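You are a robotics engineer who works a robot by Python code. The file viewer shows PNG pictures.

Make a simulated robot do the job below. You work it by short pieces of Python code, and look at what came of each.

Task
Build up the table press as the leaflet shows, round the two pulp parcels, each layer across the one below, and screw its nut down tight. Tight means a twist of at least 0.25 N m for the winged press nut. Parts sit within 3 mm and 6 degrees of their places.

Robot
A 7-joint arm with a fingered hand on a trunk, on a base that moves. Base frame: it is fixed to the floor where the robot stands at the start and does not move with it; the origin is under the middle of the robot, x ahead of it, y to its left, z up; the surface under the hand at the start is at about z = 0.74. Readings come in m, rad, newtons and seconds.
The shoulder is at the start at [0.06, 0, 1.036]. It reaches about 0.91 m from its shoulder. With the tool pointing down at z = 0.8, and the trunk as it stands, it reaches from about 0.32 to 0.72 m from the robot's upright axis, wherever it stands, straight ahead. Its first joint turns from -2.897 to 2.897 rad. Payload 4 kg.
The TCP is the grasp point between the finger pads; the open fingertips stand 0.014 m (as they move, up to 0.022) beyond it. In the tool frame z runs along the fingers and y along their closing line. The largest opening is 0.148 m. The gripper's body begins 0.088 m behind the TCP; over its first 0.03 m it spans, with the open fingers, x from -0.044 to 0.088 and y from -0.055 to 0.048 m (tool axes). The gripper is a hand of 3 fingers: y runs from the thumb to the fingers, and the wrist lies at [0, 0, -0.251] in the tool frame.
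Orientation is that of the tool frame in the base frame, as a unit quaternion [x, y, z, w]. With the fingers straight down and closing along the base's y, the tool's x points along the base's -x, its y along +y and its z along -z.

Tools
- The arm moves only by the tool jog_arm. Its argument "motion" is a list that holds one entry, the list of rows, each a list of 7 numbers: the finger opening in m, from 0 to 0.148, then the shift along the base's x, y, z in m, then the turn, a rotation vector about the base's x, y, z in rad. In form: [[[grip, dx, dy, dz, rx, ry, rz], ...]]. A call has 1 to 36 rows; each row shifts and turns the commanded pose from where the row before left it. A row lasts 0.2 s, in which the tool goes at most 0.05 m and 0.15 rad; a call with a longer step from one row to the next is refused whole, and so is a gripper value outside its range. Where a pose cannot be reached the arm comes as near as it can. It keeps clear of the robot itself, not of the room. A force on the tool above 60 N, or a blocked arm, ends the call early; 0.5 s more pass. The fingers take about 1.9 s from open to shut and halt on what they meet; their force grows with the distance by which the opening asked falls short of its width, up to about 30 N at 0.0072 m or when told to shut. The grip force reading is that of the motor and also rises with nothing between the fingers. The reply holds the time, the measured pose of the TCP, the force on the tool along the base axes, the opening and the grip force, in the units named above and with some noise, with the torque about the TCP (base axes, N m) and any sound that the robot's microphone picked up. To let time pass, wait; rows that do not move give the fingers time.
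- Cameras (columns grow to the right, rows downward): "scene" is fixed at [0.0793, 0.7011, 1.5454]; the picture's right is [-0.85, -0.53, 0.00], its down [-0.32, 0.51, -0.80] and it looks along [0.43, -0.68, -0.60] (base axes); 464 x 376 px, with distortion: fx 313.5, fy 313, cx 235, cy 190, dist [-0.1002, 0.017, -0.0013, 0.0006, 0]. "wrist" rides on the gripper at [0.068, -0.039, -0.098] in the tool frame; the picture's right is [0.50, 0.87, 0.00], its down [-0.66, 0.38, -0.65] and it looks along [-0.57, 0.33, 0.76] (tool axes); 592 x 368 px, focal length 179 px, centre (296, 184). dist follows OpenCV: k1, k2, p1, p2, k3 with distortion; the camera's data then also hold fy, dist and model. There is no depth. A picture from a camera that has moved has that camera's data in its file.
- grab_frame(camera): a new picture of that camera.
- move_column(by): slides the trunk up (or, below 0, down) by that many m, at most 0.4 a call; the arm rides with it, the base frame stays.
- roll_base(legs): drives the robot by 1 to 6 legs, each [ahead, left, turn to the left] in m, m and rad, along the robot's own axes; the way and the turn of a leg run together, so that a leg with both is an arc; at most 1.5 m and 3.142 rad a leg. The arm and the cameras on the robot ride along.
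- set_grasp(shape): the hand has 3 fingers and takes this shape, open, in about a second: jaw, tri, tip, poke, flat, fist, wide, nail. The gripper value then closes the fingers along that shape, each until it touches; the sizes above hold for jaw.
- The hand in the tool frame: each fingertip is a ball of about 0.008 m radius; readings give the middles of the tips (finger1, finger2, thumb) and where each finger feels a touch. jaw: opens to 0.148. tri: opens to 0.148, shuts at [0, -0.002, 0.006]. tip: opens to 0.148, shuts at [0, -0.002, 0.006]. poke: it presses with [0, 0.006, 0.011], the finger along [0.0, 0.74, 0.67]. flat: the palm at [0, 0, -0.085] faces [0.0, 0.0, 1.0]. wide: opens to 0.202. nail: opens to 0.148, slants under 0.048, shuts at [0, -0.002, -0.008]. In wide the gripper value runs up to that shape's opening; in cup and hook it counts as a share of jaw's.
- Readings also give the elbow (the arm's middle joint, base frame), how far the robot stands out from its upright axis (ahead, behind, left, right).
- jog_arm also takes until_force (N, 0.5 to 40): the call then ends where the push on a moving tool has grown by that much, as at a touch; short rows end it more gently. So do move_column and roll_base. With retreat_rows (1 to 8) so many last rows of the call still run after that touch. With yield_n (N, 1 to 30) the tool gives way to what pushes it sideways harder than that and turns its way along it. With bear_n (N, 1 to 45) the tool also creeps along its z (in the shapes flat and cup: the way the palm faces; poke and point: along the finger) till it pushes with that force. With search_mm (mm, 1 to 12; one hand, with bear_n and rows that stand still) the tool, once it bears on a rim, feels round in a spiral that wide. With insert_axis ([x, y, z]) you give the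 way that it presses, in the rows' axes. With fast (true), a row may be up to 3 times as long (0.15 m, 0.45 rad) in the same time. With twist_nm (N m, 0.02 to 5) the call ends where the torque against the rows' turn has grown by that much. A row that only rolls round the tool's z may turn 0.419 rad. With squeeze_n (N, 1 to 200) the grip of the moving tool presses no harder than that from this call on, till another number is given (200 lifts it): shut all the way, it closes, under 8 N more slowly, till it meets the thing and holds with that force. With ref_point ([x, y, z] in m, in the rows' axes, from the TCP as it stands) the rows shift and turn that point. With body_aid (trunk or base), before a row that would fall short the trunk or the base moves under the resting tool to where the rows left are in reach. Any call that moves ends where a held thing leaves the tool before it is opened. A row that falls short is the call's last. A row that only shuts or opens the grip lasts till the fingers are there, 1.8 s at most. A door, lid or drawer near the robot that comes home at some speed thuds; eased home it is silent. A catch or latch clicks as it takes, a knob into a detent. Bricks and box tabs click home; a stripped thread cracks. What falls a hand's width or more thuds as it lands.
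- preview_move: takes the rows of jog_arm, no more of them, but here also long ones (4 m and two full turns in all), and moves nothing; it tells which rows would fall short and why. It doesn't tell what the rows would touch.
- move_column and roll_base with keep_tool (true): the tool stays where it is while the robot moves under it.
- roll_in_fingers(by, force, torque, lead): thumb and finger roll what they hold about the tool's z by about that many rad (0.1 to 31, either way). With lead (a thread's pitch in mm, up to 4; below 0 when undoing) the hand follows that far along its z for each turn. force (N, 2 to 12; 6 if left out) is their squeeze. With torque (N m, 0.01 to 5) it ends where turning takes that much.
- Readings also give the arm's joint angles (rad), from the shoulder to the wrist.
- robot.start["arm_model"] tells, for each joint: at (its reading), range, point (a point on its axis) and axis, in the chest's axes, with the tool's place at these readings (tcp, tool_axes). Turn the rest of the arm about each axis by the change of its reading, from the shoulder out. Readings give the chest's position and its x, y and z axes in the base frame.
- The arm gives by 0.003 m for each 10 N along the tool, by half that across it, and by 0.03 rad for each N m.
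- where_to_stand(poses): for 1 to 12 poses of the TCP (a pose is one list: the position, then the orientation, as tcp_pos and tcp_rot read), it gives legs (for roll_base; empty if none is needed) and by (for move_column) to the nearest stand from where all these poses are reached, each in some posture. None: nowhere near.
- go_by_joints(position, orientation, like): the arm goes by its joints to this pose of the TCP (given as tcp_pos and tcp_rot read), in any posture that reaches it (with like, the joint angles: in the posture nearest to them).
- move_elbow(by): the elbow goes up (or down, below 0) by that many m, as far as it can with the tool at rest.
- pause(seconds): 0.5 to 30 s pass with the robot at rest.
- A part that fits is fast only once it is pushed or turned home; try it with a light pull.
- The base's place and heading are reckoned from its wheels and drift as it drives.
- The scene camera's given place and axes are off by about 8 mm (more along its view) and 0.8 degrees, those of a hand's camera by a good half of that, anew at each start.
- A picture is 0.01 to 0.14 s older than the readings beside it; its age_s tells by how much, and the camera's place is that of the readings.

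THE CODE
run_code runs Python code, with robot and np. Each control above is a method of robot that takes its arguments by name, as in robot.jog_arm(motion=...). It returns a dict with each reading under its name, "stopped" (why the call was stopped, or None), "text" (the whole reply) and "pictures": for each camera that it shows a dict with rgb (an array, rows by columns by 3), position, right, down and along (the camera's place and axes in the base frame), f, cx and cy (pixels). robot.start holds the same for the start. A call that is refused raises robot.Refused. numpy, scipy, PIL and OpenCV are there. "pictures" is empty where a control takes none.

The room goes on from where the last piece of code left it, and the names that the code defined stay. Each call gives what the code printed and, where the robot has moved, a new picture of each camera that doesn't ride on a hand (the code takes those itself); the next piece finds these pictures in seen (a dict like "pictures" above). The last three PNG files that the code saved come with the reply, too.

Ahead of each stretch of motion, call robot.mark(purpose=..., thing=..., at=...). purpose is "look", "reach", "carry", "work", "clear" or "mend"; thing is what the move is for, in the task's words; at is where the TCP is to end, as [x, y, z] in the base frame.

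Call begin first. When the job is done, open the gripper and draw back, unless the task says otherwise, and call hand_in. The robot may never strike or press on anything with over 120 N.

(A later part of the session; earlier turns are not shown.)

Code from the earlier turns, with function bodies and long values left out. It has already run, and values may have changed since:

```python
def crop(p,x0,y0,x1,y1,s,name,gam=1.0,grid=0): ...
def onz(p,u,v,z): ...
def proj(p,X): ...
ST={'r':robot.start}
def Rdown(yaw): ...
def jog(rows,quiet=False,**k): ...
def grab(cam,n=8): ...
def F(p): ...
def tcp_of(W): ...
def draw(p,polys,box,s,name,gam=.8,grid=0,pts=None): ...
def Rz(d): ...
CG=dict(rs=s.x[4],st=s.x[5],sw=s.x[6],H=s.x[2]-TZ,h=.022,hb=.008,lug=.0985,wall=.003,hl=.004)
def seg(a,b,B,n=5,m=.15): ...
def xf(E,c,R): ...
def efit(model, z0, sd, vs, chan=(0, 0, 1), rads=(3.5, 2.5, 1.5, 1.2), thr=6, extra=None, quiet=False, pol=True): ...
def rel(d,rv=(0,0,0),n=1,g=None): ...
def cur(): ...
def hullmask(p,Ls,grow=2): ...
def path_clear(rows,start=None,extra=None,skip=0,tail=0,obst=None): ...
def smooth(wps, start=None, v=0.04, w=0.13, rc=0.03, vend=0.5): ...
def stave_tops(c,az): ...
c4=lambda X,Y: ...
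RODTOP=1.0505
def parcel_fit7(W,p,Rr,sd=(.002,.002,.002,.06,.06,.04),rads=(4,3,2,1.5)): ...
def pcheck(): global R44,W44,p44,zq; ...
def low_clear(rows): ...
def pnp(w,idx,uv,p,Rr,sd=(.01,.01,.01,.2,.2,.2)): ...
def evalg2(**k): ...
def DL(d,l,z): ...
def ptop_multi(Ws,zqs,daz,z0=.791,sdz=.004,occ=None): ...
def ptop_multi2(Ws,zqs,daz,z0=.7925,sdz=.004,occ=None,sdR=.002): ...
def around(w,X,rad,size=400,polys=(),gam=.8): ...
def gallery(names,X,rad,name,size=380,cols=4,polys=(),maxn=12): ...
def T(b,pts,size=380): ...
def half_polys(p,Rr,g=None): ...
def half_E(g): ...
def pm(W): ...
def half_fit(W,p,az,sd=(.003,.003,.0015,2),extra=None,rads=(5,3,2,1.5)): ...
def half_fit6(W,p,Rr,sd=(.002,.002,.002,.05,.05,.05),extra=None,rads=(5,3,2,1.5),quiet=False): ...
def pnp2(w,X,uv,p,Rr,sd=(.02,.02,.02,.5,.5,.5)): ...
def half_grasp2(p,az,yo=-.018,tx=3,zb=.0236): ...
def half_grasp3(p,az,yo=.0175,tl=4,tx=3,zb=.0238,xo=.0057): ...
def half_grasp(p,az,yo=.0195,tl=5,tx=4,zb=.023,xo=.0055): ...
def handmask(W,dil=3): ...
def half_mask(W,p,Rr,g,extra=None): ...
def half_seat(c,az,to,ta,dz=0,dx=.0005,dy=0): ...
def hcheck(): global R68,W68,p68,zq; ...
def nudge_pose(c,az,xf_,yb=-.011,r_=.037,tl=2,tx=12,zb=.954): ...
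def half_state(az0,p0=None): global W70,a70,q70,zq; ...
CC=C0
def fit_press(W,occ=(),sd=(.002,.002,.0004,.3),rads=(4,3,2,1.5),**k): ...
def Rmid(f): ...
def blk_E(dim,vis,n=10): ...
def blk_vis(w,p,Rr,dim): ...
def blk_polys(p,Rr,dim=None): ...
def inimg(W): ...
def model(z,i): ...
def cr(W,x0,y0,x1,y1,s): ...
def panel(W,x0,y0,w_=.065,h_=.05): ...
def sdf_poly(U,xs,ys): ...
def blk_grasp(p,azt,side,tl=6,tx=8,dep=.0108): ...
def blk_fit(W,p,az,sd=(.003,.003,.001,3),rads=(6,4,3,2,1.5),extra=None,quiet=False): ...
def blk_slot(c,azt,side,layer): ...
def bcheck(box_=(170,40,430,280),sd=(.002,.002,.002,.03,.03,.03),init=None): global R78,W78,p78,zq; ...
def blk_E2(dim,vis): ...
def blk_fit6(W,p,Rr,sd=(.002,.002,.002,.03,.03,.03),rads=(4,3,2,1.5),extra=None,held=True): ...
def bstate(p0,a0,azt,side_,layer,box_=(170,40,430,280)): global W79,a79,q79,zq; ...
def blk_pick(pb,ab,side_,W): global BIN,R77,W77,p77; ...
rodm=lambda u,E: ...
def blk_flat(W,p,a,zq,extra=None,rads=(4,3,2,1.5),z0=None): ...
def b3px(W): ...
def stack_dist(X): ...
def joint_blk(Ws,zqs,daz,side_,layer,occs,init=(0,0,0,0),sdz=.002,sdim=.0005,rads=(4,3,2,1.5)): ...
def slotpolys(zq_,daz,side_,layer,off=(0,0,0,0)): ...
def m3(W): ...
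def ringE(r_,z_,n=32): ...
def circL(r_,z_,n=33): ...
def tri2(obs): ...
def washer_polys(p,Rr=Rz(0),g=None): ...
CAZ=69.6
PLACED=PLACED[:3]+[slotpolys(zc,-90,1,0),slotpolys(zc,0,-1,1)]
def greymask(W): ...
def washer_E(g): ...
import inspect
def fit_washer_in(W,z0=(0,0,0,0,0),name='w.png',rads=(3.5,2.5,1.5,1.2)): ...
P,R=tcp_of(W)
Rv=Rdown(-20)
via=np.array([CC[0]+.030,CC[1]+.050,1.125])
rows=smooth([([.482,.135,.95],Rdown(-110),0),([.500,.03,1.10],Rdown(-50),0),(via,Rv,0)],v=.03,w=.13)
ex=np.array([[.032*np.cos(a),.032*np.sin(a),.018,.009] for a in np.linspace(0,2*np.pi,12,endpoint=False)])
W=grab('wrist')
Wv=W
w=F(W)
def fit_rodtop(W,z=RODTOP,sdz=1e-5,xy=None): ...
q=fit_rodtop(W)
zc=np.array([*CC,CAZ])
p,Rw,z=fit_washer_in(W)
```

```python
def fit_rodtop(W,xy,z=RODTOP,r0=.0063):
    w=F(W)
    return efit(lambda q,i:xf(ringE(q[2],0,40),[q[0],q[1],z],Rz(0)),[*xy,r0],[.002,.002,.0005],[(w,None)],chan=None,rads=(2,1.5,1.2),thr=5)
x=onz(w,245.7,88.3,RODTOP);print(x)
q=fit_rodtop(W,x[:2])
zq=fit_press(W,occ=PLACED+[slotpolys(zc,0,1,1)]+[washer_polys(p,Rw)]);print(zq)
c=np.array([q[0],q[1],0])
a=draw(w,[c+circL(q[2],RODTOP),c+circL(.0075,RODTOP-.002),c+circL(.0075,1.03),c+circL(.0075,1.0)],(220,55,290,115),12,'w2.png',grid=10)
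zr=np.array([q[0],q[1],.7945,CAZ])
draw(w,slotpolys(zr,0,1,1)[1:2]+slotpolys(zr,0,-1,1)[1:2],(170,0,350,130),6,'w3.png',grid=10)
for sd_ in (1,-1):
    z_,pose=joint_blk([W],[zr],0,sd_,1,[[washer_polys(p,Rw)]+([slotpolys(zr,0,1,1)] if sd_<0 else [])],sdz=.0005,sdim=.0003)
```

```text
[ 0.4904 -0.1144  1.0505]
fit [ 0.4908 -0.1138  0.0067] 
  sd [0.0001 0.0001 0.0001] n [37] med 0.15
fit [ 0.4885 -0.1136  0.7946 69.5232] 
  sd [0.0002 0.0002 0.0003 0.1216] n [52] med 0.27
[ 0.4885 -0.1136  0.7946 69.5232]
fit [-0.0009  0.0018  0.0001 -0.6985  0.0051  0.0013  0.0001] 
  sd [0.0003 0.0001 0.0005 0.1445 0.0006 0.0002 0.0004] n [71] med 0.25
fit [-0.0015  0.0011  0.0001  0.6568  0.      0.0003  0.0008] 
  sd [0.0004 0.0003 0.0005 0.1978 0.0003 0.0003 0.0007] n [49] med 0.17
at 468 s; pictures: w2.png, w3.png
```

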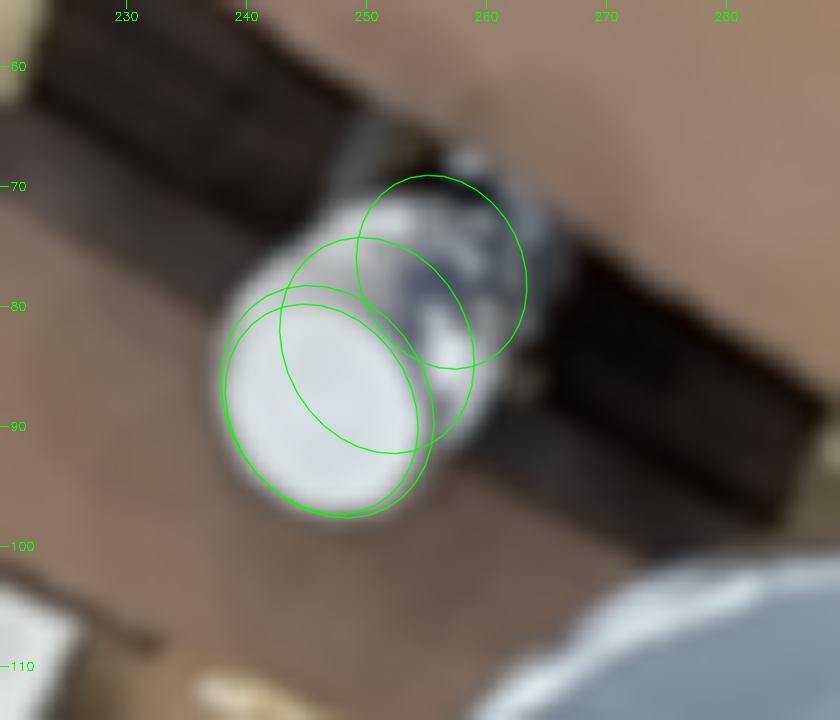

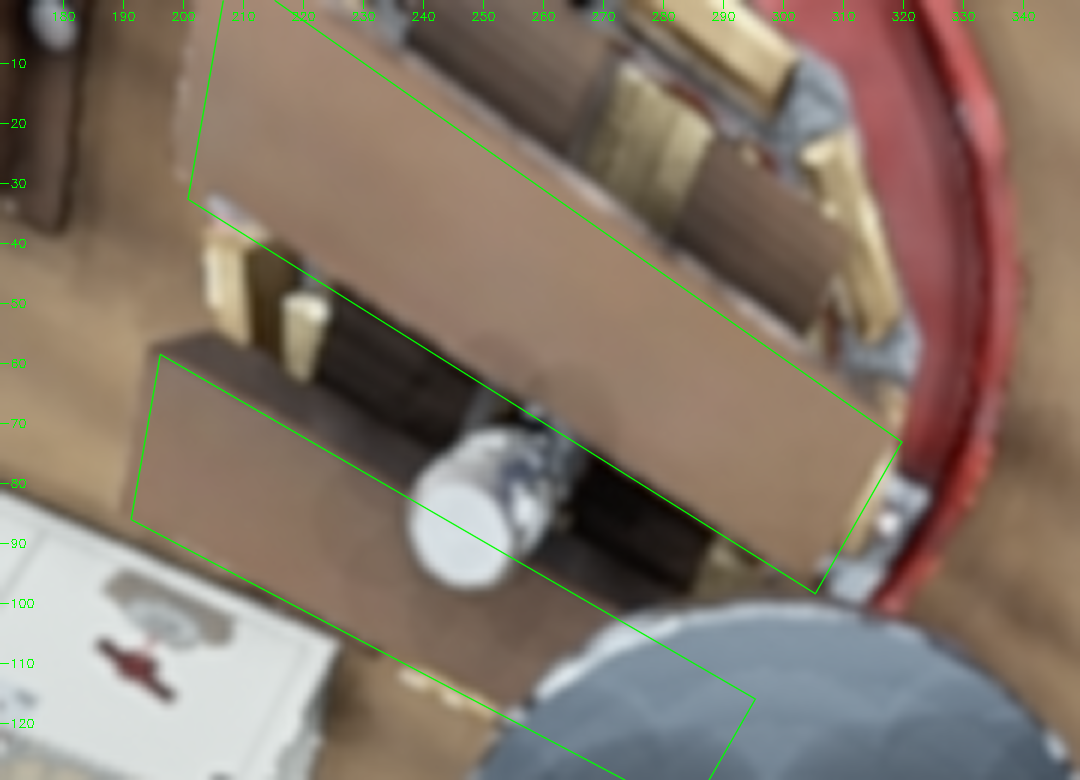

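```python
RODXY=np.array([.4904,-.1137])
zb3,_=joint_blk([W],[np.array([*RODXY,.7945,CAZ])],0,1,1,[[washer_polys(p,Rw)]],sdz=.0005,sdim=.0003)
d=np.array([*RODXY,RODTOP+.005])-p;print(d,p)
P0,R0=cur()
rows=smooth([(P0+d*[.8,.8,.55],R0,0),(P0+d,R0,0)],v=.025,vend=.4)
r=jog(rows)
W=grab('wrist');w=F(W);Wh=W
p,Rw,z=fit_washer_in(W);print(p,tcp_of(W)[0],cur()[0])
zr=np.array([*RODXY,.7945,CAZ])
draw(w,slotpolys(zr,0,1,1,zb3[:4])[1:2]+[np.array([*RODXY,0])+circL(.0067,RODTOP)],(170,0,430,220),4,'w3.png',grid=20)
S=grab('scene');s=F(S);u=proj(s,np.array([[*RODXY,RODTOP]]))[0].astype(int)
crop(S,u[0]-30,u[1]-30,u[0]+30,u[1]+30,12,'s.png')
```

```text
fit [-0.0009  0.0014  0.0001 -0.7116  0.005   0.0013  0.0001] 
  sd [0.0002 0.0001 0.0005 0.1443 0.0006 0.0002 0.0004] n [71] med 0.25
[-0.0256 -0.0483 -0.0487] [ 0.516  -0.0654  1.1042]
t 469.7 P [ 0.4919 -0.1147  1.0749] F [0.3, -0.3, -2.5] M [0.02, 0.0, 0.01] gap 0.0278 gf 11.7 stop None
    touch: [[0.0155, 0.0072, 0.0062], [-0.0129, 0.0091, 0.0051], [0.0011, -0.015, 0.0063]]
    joints allow a turn about the tool's z of: [5.934, -1.047]
fit [-0.0013 -0.0001  0.0003  0.0042 -0.0087 -0.     -0.0001  0.0007  0.0003  0.0001] 
  sd [0.0005 0.0001 0.0009 0.0066 0.0085 0.0003 0.0004 0.0002 0.0005 0.0001] n [52] med 0.18
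bottom centre in tool [ 0.0011 -0.0003  0.0194] top [ 0.0012 -0.0005  0.0042] tilt deg [ 0.2415 -0.4961]
[ 0.4913 -0.1142  1.0566] [ 0.4925 -0.1142  1.076 ] [ 0.4922 -0.1144  1.0755]
at 470 s; pictures: scene, w.png, w3.png, s.png
```

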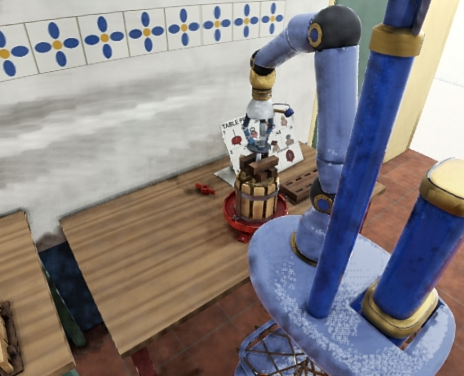

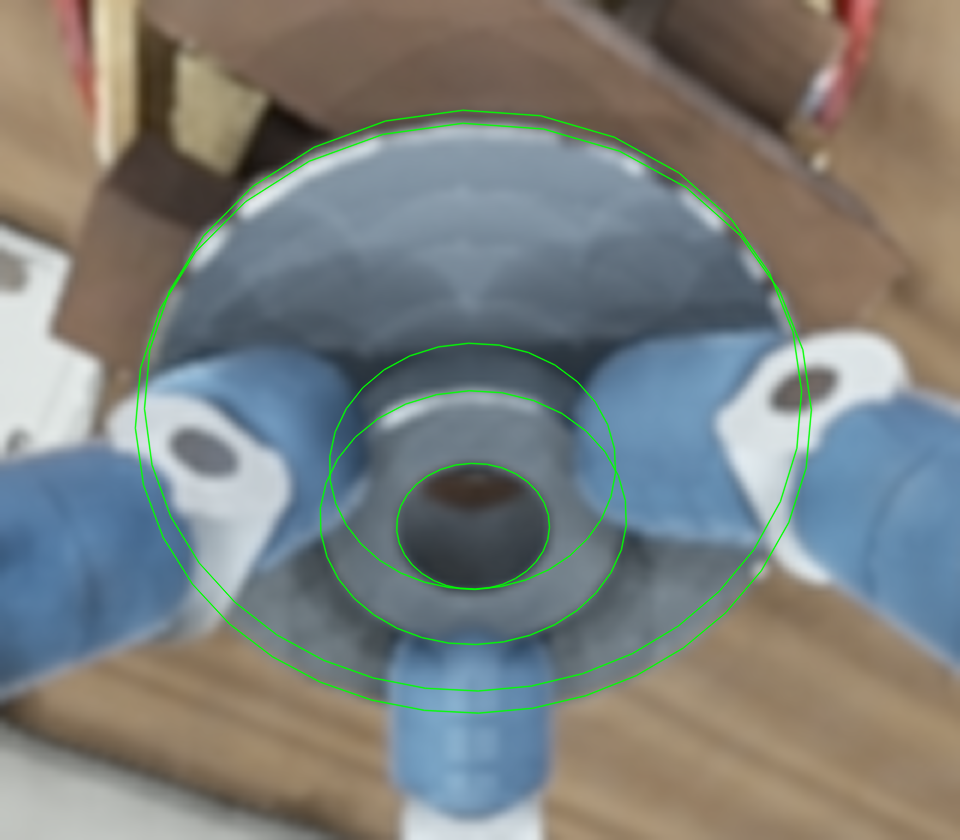

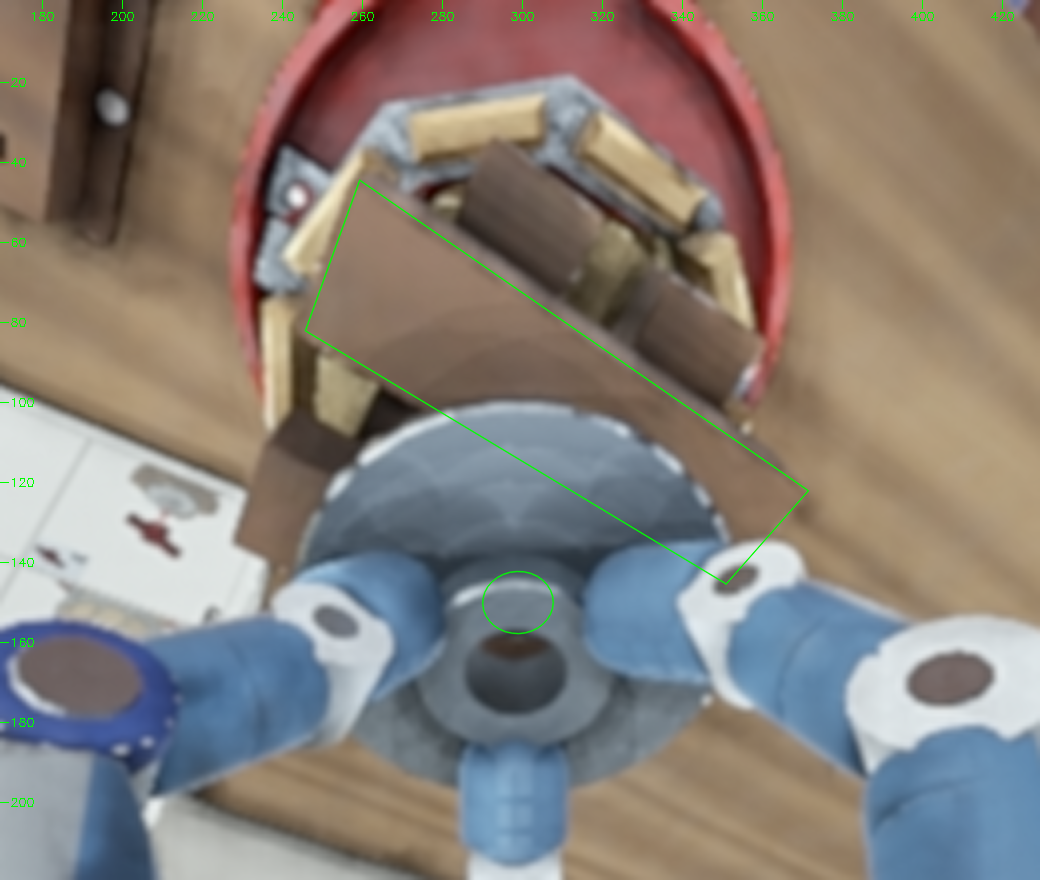

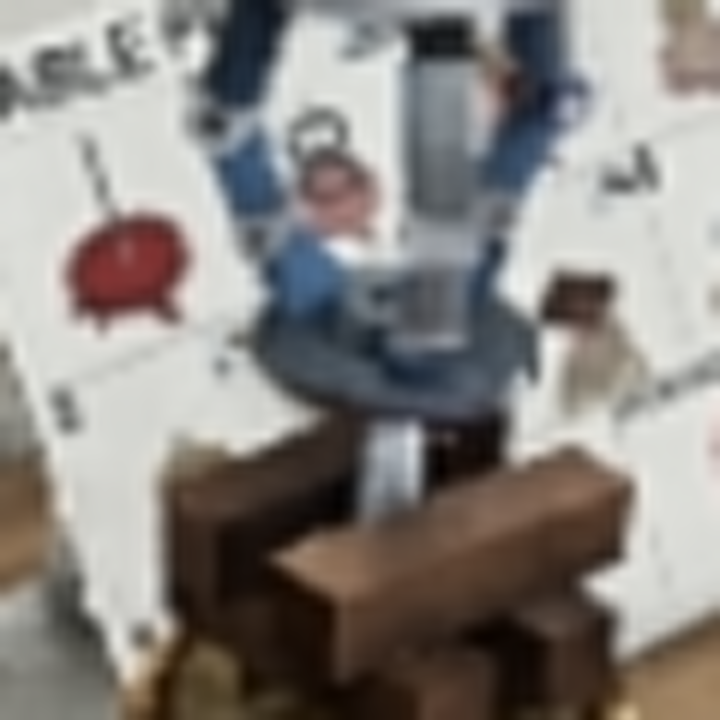

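```python
zq2=fit_press(W,occ=PLACED+[slotpolys(zc,0,1,1)]+[washer_polys(p,Rw)])
z_,_=joint_blk([W],[zr],0,1,1,[[washer_polys(p,Rw)]],sdz=.0005,sdim=.0003)
z_,_=joint_blk([W,Wv],[zq2,zq],0,1,1,[[washer_polys(p,Rw)],[]],sdz=.001,sdim=.0003)
print('rod by cage',zq2[:2]+RODXY-zq[:2],'washer',p)
crop(Wv,180,0,240,50,14,'w2.png',grid=10)
```

```text
fit [ 0.4916 -0.114   0.7946 70.731 ] 
  sd [0.0001 0.0001 0.0003 0.179 ] n [79] med 0.25
fit [-0.0023  0.0006  0.0011 -0.957   0.0001  0.0014 -0.    ] 
  sd [0.0002 0.0002 0.0009 0.103  0.0004 0.0003 0.0003] n [73] med 0.2
fit [-0.0016  0.0007 -0.0002 -1.49    0.0007  0.0031  0.002 ] 
  sd [0.0001 0.0001 0.0009 0.1057 0.0004 0.0002 0.0009] n [69, 66] med 0.46
rod by cage [ 0.4935 -0.1141] washer [ 0.4913 -0.1142  1.0566]
at 470 s; pictures: w2.png
```

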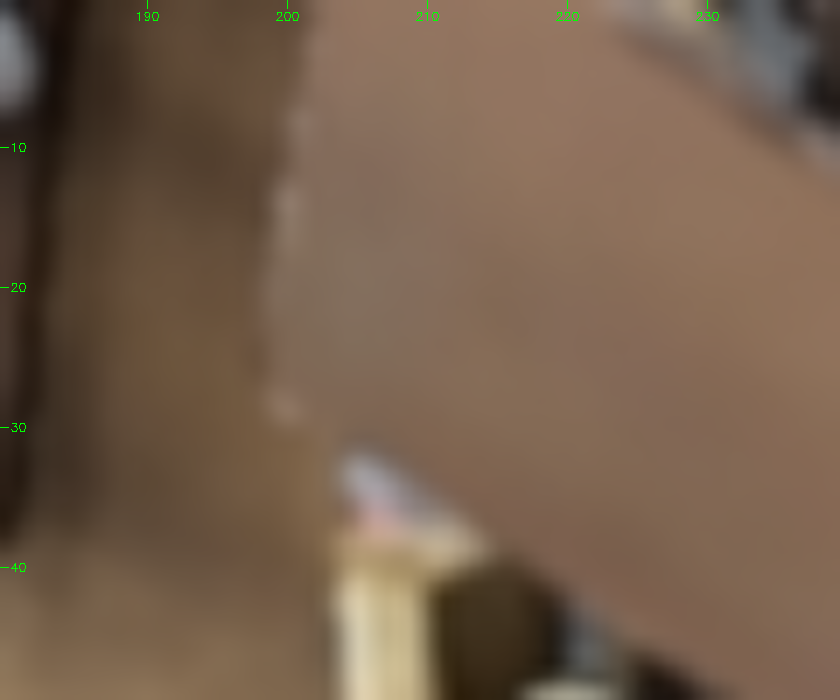

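```python
wv=F(Wv);wh=F(Wh)
crop(Wv,290,55,340,110,14,'w2.png',grid=10)
crop(Wh,225,15,385,150,7,'w3.png',grid=10)
```

```text
at 470 s; pictures: w2.png, w3.png
```

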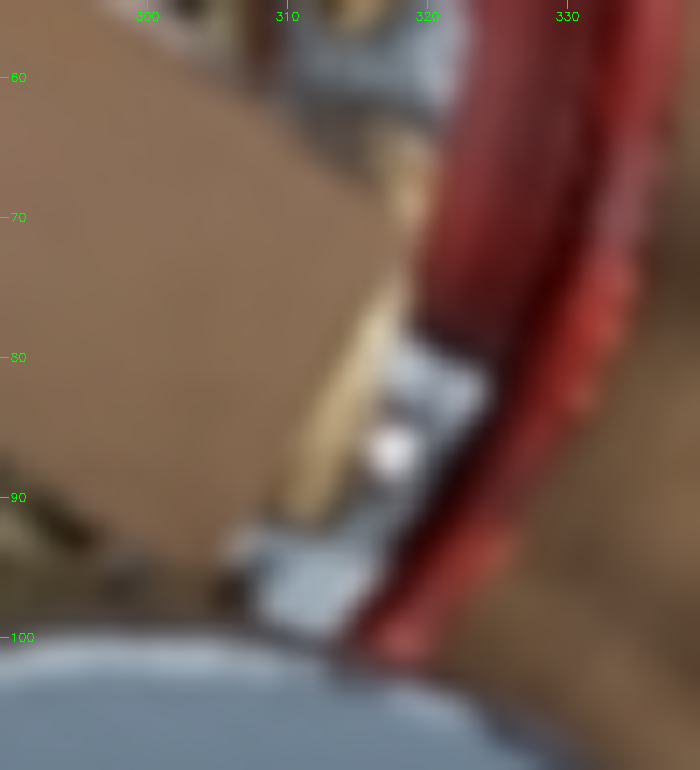

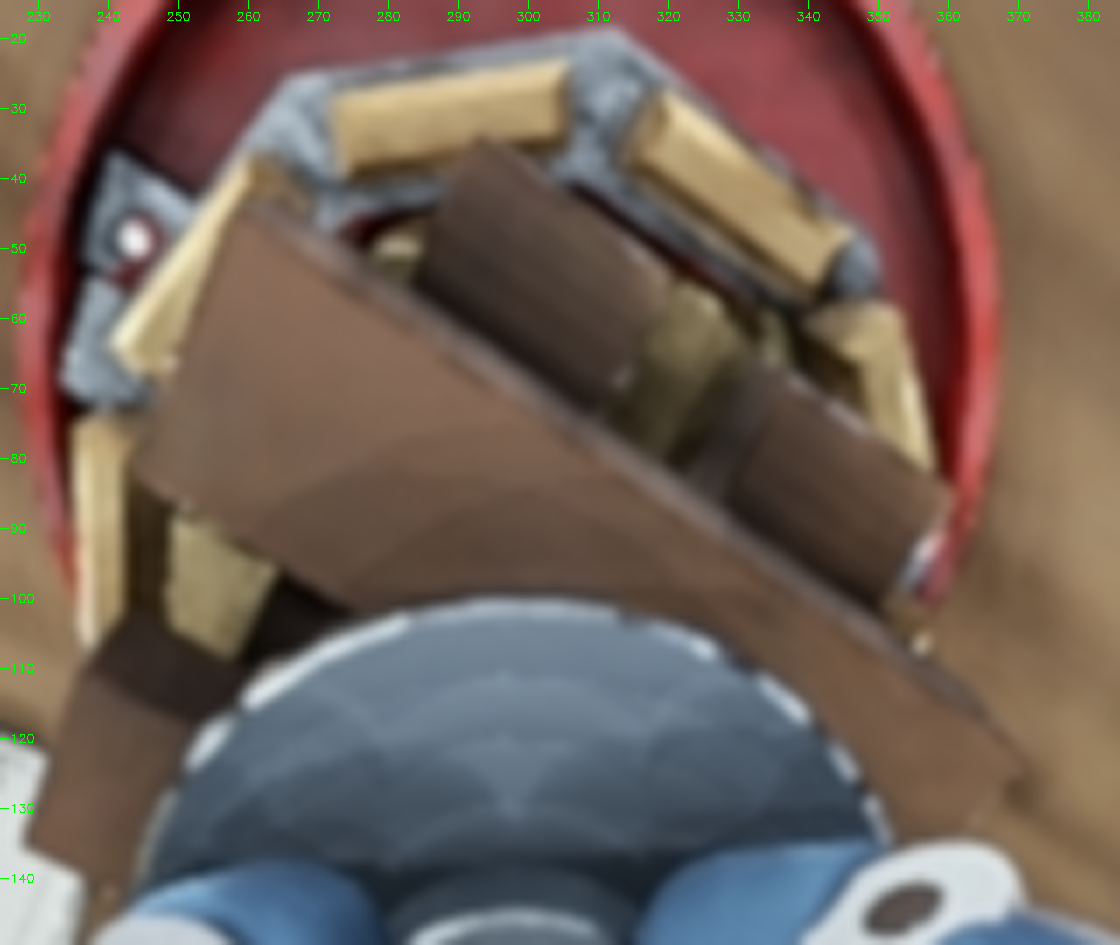

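```python
def aa(w,u,v,z,c):
    X=onz(w,u,v,z);return Rz(CAZ).inv().apply(X-np.array([c[0],c[1],z]))[:2]*1000
ZT=1.0125
rv=q[:2]
print('Wv b3 left',[aa(wv,*u,ZT,rv).round(1) for u in[(201.0,5),(199.6,14),(198.2,25)]])
print('Wv b3 right',[aa(wv,*u,ZT,rv).round(1) for u in[(316,76),(313,82),(310,88),(306.5,93)]])
print('Wv b4 left',[aa(wv,*u,ZT,rv).round(1) for u in[(194.2,58.5),(189.8,86)]])
def fit_staves(W,c0,occ,ks=range(10)):
    w=F(W);hs=hullmask(w,occ,2);m0=inimg(W)
    def m(u,E):
        ok=m0(u,E)
        for h in hs: ok&=~h.contains_points(u)
        return ok
    def model(z,i):
        E=[]
        for k in ks:
            Q=Rz(z[3]+18+36*k).apply(np.array([[1,1,0],[1,-1,0],[-1,-1,0],[-1,1,0],[1,1,0]])*[.0027+z[5],.0144,0]+[CG['rs']+z[4],0,.1458])+z[:3]
            for j in range(4): E.append(seg(Q[j],Q[j+1],[0,0,0],8 if j%2==0 else 2,.15 if j%2==0 else .3))
        return np.vstack(E)
    z=efit(model,[*c0,0,0],[.002,.002,.0005,1,.0003,.0003],[(w,m)],chan=None,rads=(2.5,2,1.5),thr=6)
    return z
occ=[slotpolys(zr,0,1,1,(-.002,.001,0,0)),slotpolys(zr,0,-1,1),slotpolys(zr,-90,1,0),slotpolys(zr,-90,-1,0)]
zs=fit_staves(Wh,[.4915,-.1135,.7945,CAZ],occ+[washer_polys(p,Rw)])
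draw(wh,stave_tops(zs[:3],zs[3])+slotpolys(zs[:4],-90,1,0)[1:2]+slotpolys(zs[:4],-90,-1,0)[1:2],(225,15,385,150),7,'w3.png')
print('Wh b3 left',[aa(wh,*u,ZT,zs).round(1) for u in[(256.5,48),(252.2,60),(249.3,68),(244,80)]])
print('Wh b3 right',[aa(wh,*u,ZT,zs).round(1) for u in[(371,124),(364,132)]])
print('Wh b3 inner',[aa(wh,*u,ZT,zs).round(1) for u in[(252,87),(263,94.5),(272,100)]])
print('Wh b4 left',[aa(wh,*u,ZT,zs).round(1) for u in[(236.5,110),(228.3,135)]])
zsv=fit_staves(Wv,[.4900,-.1137,.7945,CAZ],occ)
draw(wv,stave_tops(zsv[:3],zsv[3]),(170,0,350,130),6,'w2.png')
```

```text
Wv b3 left [array([-57.6,  28.8]), array([-57.5,  22.7]), array([-57.2,  14.9])]
Wv b3 right [array([52.3, 33.9]), array([52.6, 28. ]), array([53. , 21.8]), array([52.4, 16. ])]
Wv b4 left [array([-55.9, -11.7]), array([-55.6, -38.5])]
fit [ 0.4906 -0.1149  0.7943 69.8377 -0.0006 -0.0002] 
  sd [0.0002 0.0001 0.0006 0.1538 0.0002 0.0001] n [63] med 0.13
Wh b3 left [array([-55. ,  37.7]), array([-55.2,  29.6]), array([-55.3,  23.8]), array([-56.1,  14.2])]
Wh b3 right [array([55.2, 37.7]), array([55.2, 28.9])]
Wh b3 inner [array([-48.9,  12.7]), array([-39.1,  12. ]), array([-31. ,  11.8])]
Wh b4 left [array([-54.1, -10.8]), array([-53.7, -37. ])]
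fit [ 0.4903 -0.1143  0.7946 70.2081  0.0007  0.0011] 
  sd [0.0002 0.0002 0.0005 0.1531 0.0002 0.0001] n [46] med 0.14
at 470 s; pictures: w3.png, w2.png
```

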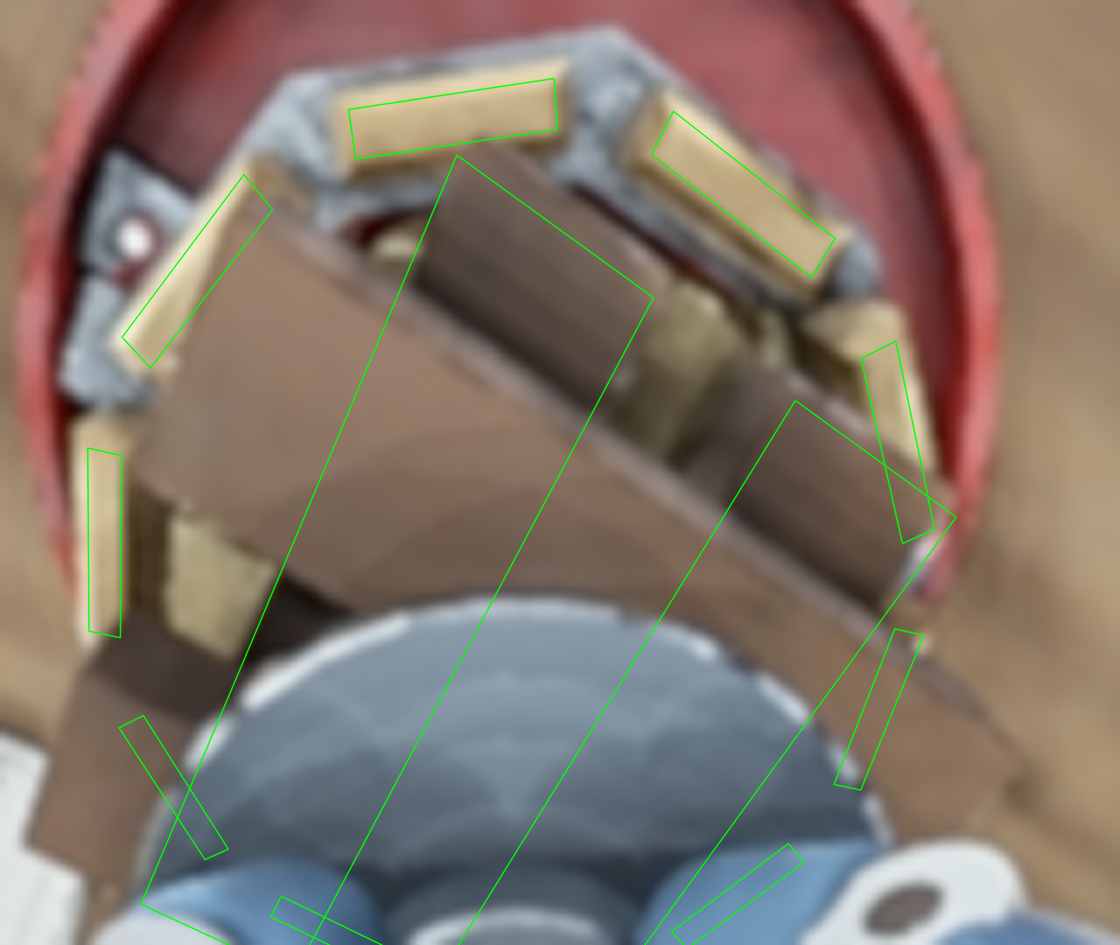

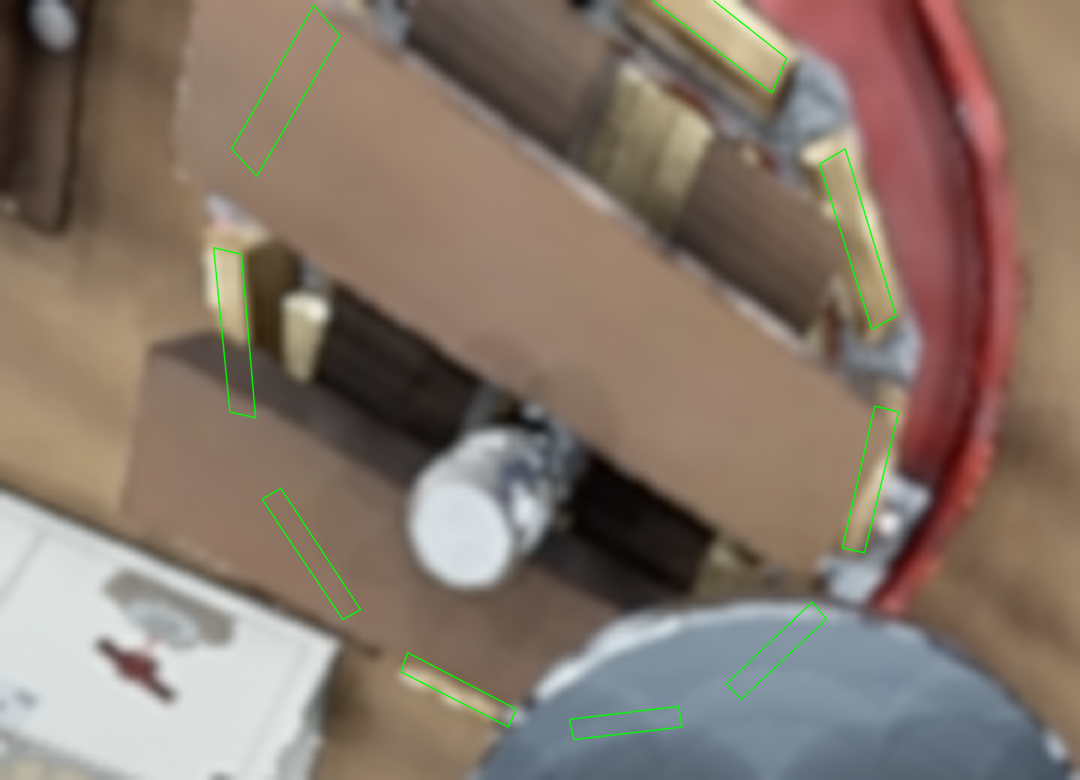

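```python
rows=rel([0,.0003,-.004],g=0)+rel([0,0,-.036],n=8,g=0)+rel([0,0,-.008],n=4,g=0)
r=jog(rows,until_force=4)
W=grab('wrist');w=F(W)
p,Rw,z=fit_washer_in(W);print(p,tcp_of(W)[0],cur()[0])
crop(W,170,0,430,220,4,'w3.png',grid=20)
```

```text
t 472.4 P [ 0.4905 -0.113   1.0362] F [-0.6, 0.7, -1.0] M [-0.05, 0.03, 0.01] gap 0.0266 gf 12.0 stop stopped in row 11: the force on the tool changed by as much as was asked; the commanded pose now lies on the row's line, as far along as the tool got
    touch: [[0.0149, 0.0076, 0.0065], [-0.0133, 0.0076, 0.0058], [0.0009, -0.0162, 0.006]]
    joints allow a turn about the tool's z of: [5.934, -1.047]
    stopped in row 11: the force on the tool changed by as much as was asked; the commanded pose now lies on the row's line, as far along as the tool got
fit [-0.0011 -0.0002  0.0006  0.0026 -0.003  -0.     -0.0001  0.0007  0.0003  0.0007] 
  sd [0.0005 0.0001 0.0009 0.0067 0.0087 0.0003 0.0004 0.0002 0.0005 0.0001] n [47] med 0.15
bottom centre in tool [ 0.0009 -0.0004  0.0191] top [ 0.0009 -0.0006  0.0039] tilt deg [ 0.1472 -0.1731]
[ 0.4907 -0.1147  1.0177] [ 0.4918 -0.1145  1.0368] [ 0.4911 -0.1137  1.0365]
at 472 s; pictures: scene, w.png, w3.png
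```

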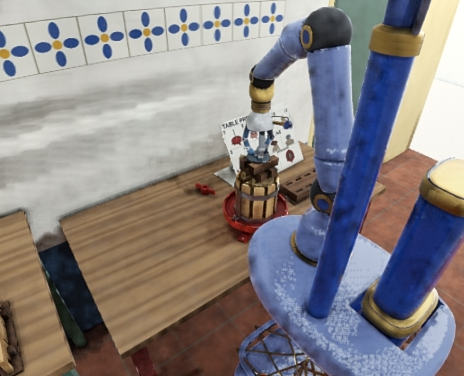

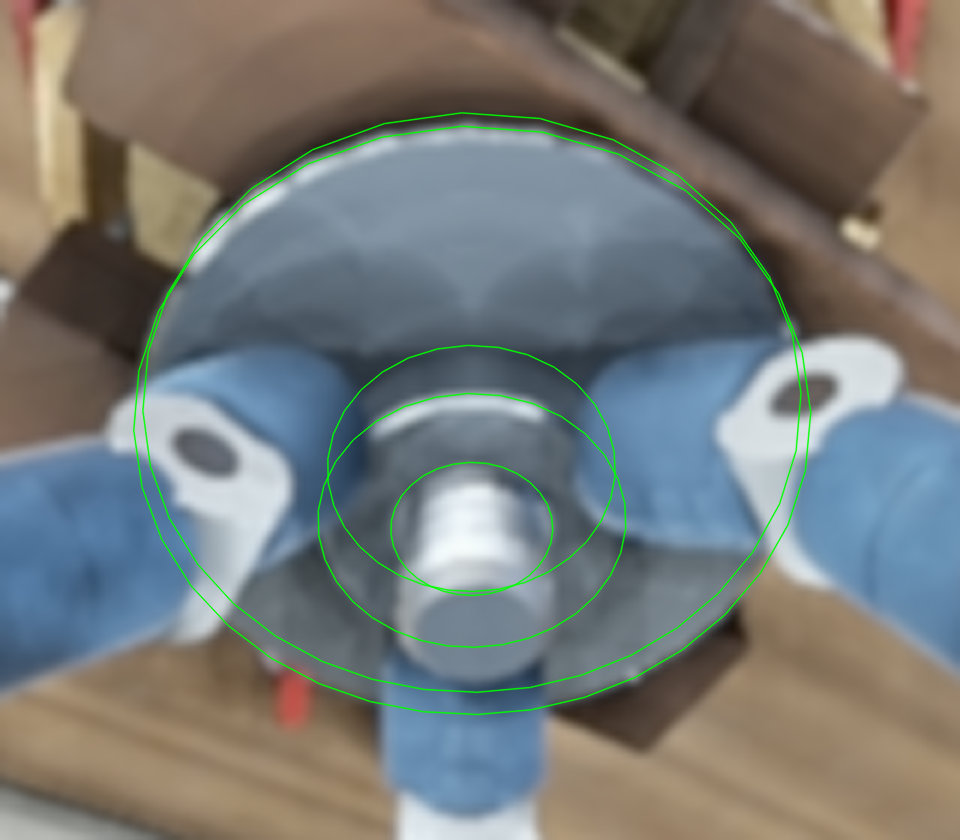

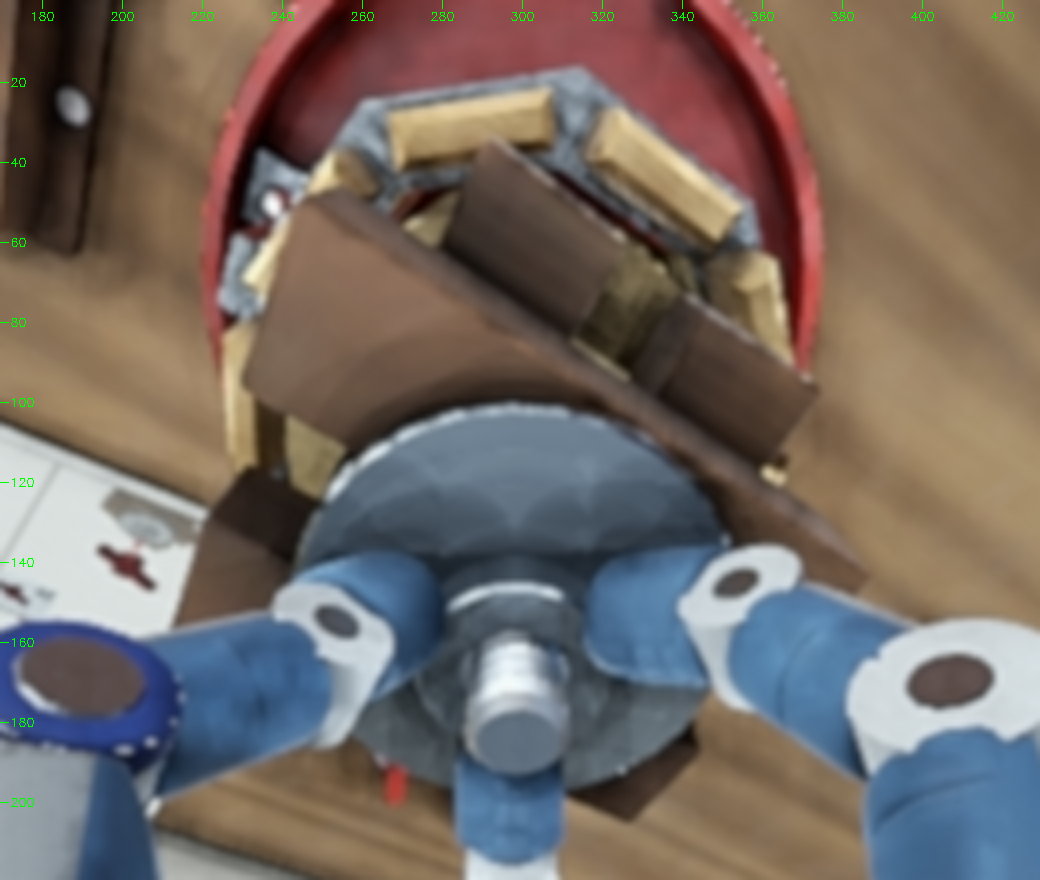

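```python
Wd=W;wd=F(Wd)
for z_ in (1.048,1.0505,1.053,1.056): print(z_,onz(wd,298.3,185.7,z_),onz(wv,245.9,88.2,z_))
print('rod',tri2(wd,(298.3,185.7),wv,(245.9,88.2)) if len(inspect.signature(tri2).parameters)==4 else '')
S=grab('scene',16);s=F(S);u=proj(s,np.array([[*RODXY,1.02]]))[0].astype(int)
crop(S,u[0]-30,u[1]-30,u[0]+30,u[1]+30,14,'s.png',gam=.7)
crop(Wd,210,30,300,160,8,'w2.png',gam=.7,grid=10)
crop(Wd,310,110,400,215,10,'w3.png',gam=.7,grid=10)
```

```text
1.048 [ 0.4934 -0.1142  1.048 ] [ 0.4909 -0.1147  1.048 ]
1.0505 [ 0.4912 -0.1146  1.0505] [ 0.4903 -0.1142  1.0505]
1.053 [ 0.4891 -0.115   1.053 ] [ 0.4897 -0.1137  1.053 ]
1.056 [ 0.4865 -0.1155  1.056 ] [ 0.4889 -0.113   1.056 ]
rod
at 472 s; pictures: s.png, w2.png, w3.png
```

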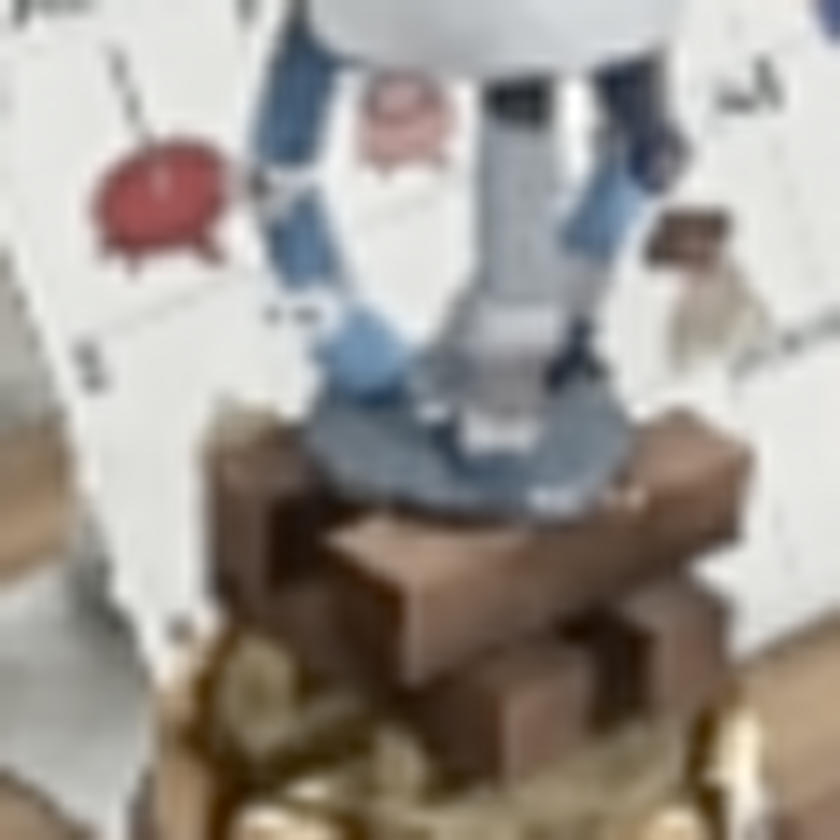

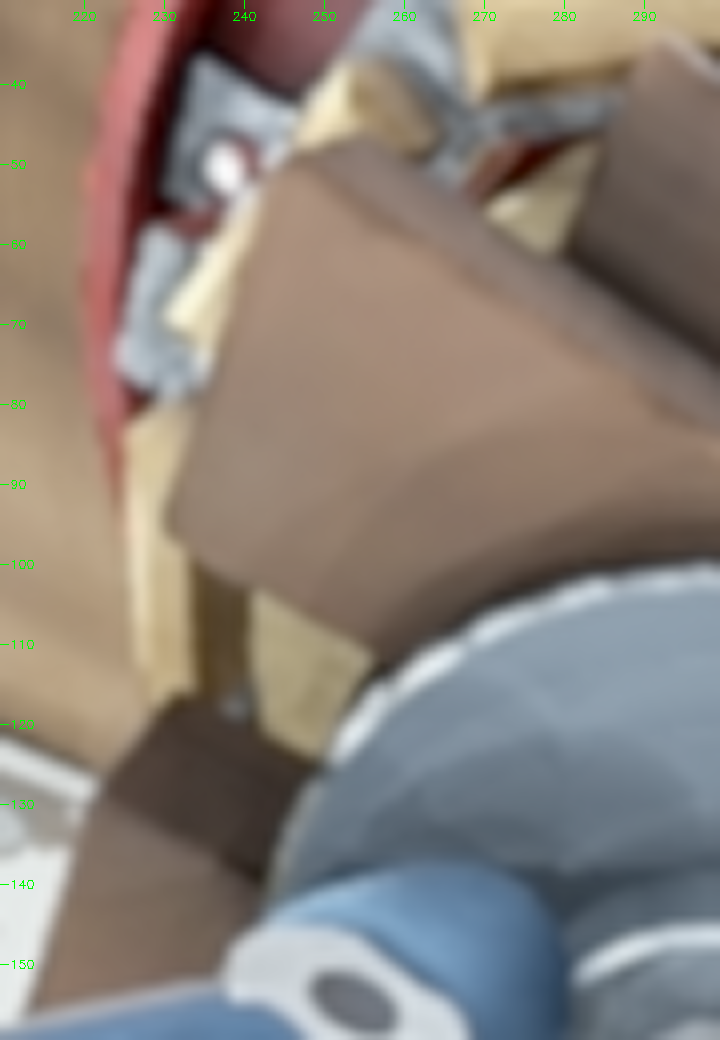

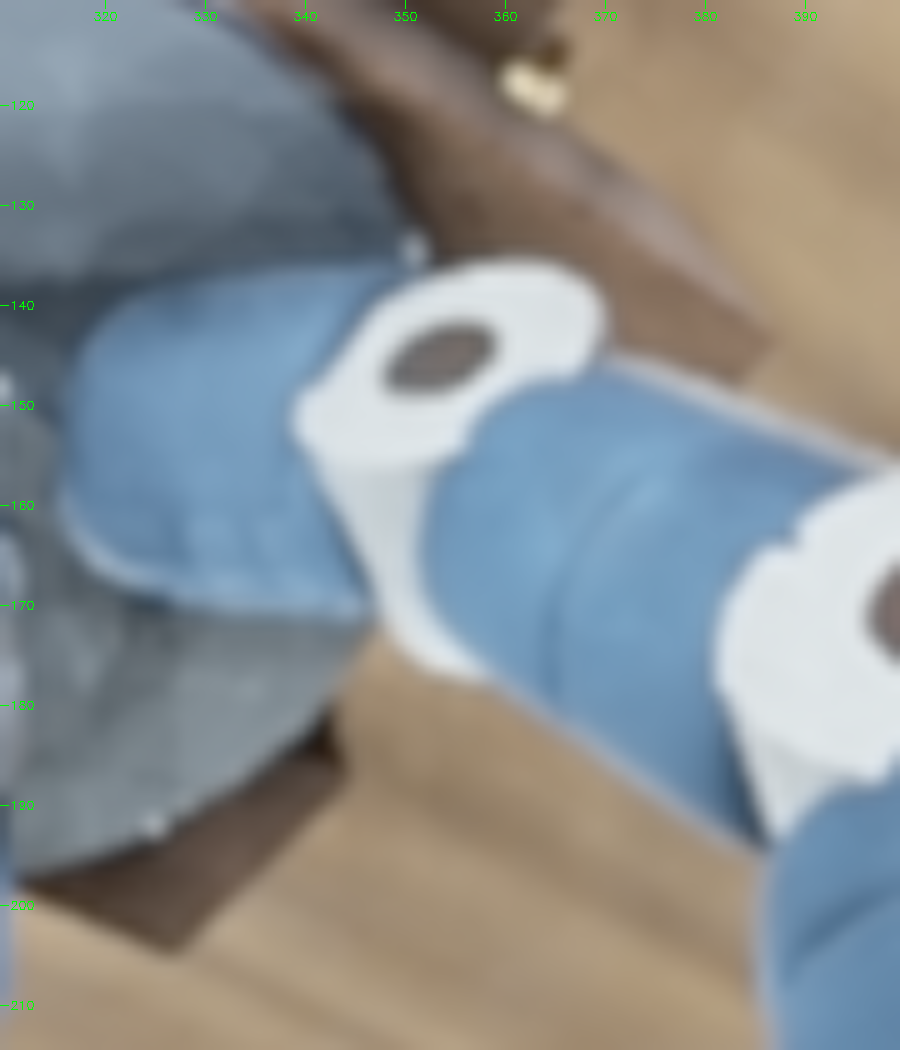

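```python
print('rod',tri2([(wd,(298.3,185.7)),(wv,(245.9,88.2))]))
print('b3 in-left',tri2([(wd,(230,96)),(wv,(198,28.2)),(wh,(243.3,81.3))]))
print('b3 out-right',tri2([(wd,(387,143.5)),(wv,(319,70.5)),(wh,(371,124))]))
print('b4 in-left',tri2([(wd,(221,128.5)),(wv,(194.2,58.5)),(wh,(236.3,110))]))
rd=np.array([.4910,-.1146])
for z_ in (1.0125,1.015,1.0175):
    print(z_,'b3',[aa(wd,*u,z_,rd).round(1) for u in[(245.8,49.7),(230,96),(387,143.5)]],'b4',[aa(wd,*u,z_,rd).round(1) for u in[(221,128.5),(344.3,186),(327,205.2)]])
print(ST['r']['text'])
```

```text
rod (array([ 0.4904, -0.1144,  1.0511]), [0.7, 0.5])
b3 in-left (array([ 0.4591, -0.1633,  1.011 ]), [0.1, 0.1, 0.0])
b3 out-right (array([ 0.4728, -0.0514,  1.0137]), [1.3, 0.9, 1.7])
b4 in-left (array([ 0.4823, -0.1707,  1.0108]), [1.0, 0.4, 1.0])
1.0125 b3 [array([-55.8,  40.3]), array([-56.5,  13.6]), array([52.6, 39.1])] b4 [array([-55.8, -10.1]), array([52.4, -8.7]), array([ 53.9, -36.3])]
1.015 b3 [array([-55.4,  40.8]), array([-56.1,  14.6]), array([50.7, 39.5])] b4 [array([-55.4,  -8.6]), array([50.5, -7.2]), array([ 52. , -34.3])]
1.0175 b3 [array([-55. ,  41.2]), array([-55.6,  15.5]), array([48.8, 40. ])] b4 [array([-55. ,  -7.1]), array([48.6, -5.8]), array([ 50.1, -32.3])]
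clock: 472.4
tcp_pos: [0.4905, -0.113, 1.0362]
tcp_rot: [0.177, 0.984, -0.003, -0.002]
force: [-0.6, 0.7, -1.0]
moment: [-0.05, 0.03, 0.01]
finger_gap: 0.0266
grasp_force: 12.0
shape: jaw
fingertips: [[0.019, 0.0115, 0.0062], [-0.0179, 0.0097, 0.0061], [0.0002, -0.0207, 0.0058]]
touch: [[0.0149, 0.0076, 0.0065], [-0.0133, 0.0076, 0.0058], [0.0009, -0.0162, 0.006]]
joint angles: [-0.173, 0.183, -0.452, 2.039, 0.091, 0.937, -1.89]
elbow: [0.2697, 0.0602, 1.4515]
joints allow a turn about the tool's z of: [5.934, -1.047]
trunk travel left (down, up): [-0.559, 0.031]
robot x, y, heading: [0.1252, 0.1141, -0.344]
stands out: [0.482, 0.316, 0.316, 0.31]
chest position: [0.1245, 0.1145, 1.1245]
chest axes: [[0.9398, -0.3416, -0.0001], [0.3416, 0.9398, -0.0001], [0.0001, 0.0, 1.0]]
stopped in row 11: the force on the tool changed by as much as was asked; the commanded pose now lies on the row's line, as far along as the tool got
at 472 s; pictures: none, as the robot has not moved
```

```python
r=jog(rel([0,0,-.009],n=6,g=0),until_force=5)
W=grab('wrist');w=F(W)
p,Rw,z=fit_washer_in(W);print(p,tcp_of(W)[0],cur()[0])
S=grab('scene',16);s=F(S);u=proj(s,np.array([[*RODXY,1.02]]))[0].astype(int)
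crop(S,u[0]-30,u[1]-30,u[0]+30,u[1]+30,14,'s.png',gam=.7)
```

```text
t 473.6 P [ 0.4908 -0.1128  1.0361] F [-0.3, -0.1, -1.1] M [-0.03, 0.0, -0.01] gap 0.0266 gf 11.4 stop stopped in row 3: the force on the tool changed by as much as was asked; the commanded pose now lies on the row's line, as far along as the tool got
    touch: [[0.0147, 0.0079, 0.0054], [-0.0141, 0.0084, 0.0064], [0.0013, -0.0161, 0.0065]]
    joints allow a turn about the tool's z of: [5.934, -1.047]
    stopped in row 3: the force on the tool changed by as much as was asked; the commanded pose now lies on the row's line, as far along as the tool got
fit [-0.0012 -0.0002  0.0007  0.0044  0.0009 -0.     -0.0001  0.0008  0.0004  0.0006] 
  sd [0.0005 0.0001 0.0009 0.0073 0.0086 0.0003 0.0004 0.0002 0.0006 0.0002] n [48] med 0.2
bottom centre in tool [ 0.0011 -0.0004  0.0191] top [ 0.001  -0.0006  0.0038] tilt deg [0.2515 0.0519]
[ 0.4908 -0.1145  1.0177] [ 0.4921 -0.1143  1.0368] [ 0.4914 -0.1136  1.0364]
at 474 s; pictures: scene, w.png, s.png
```

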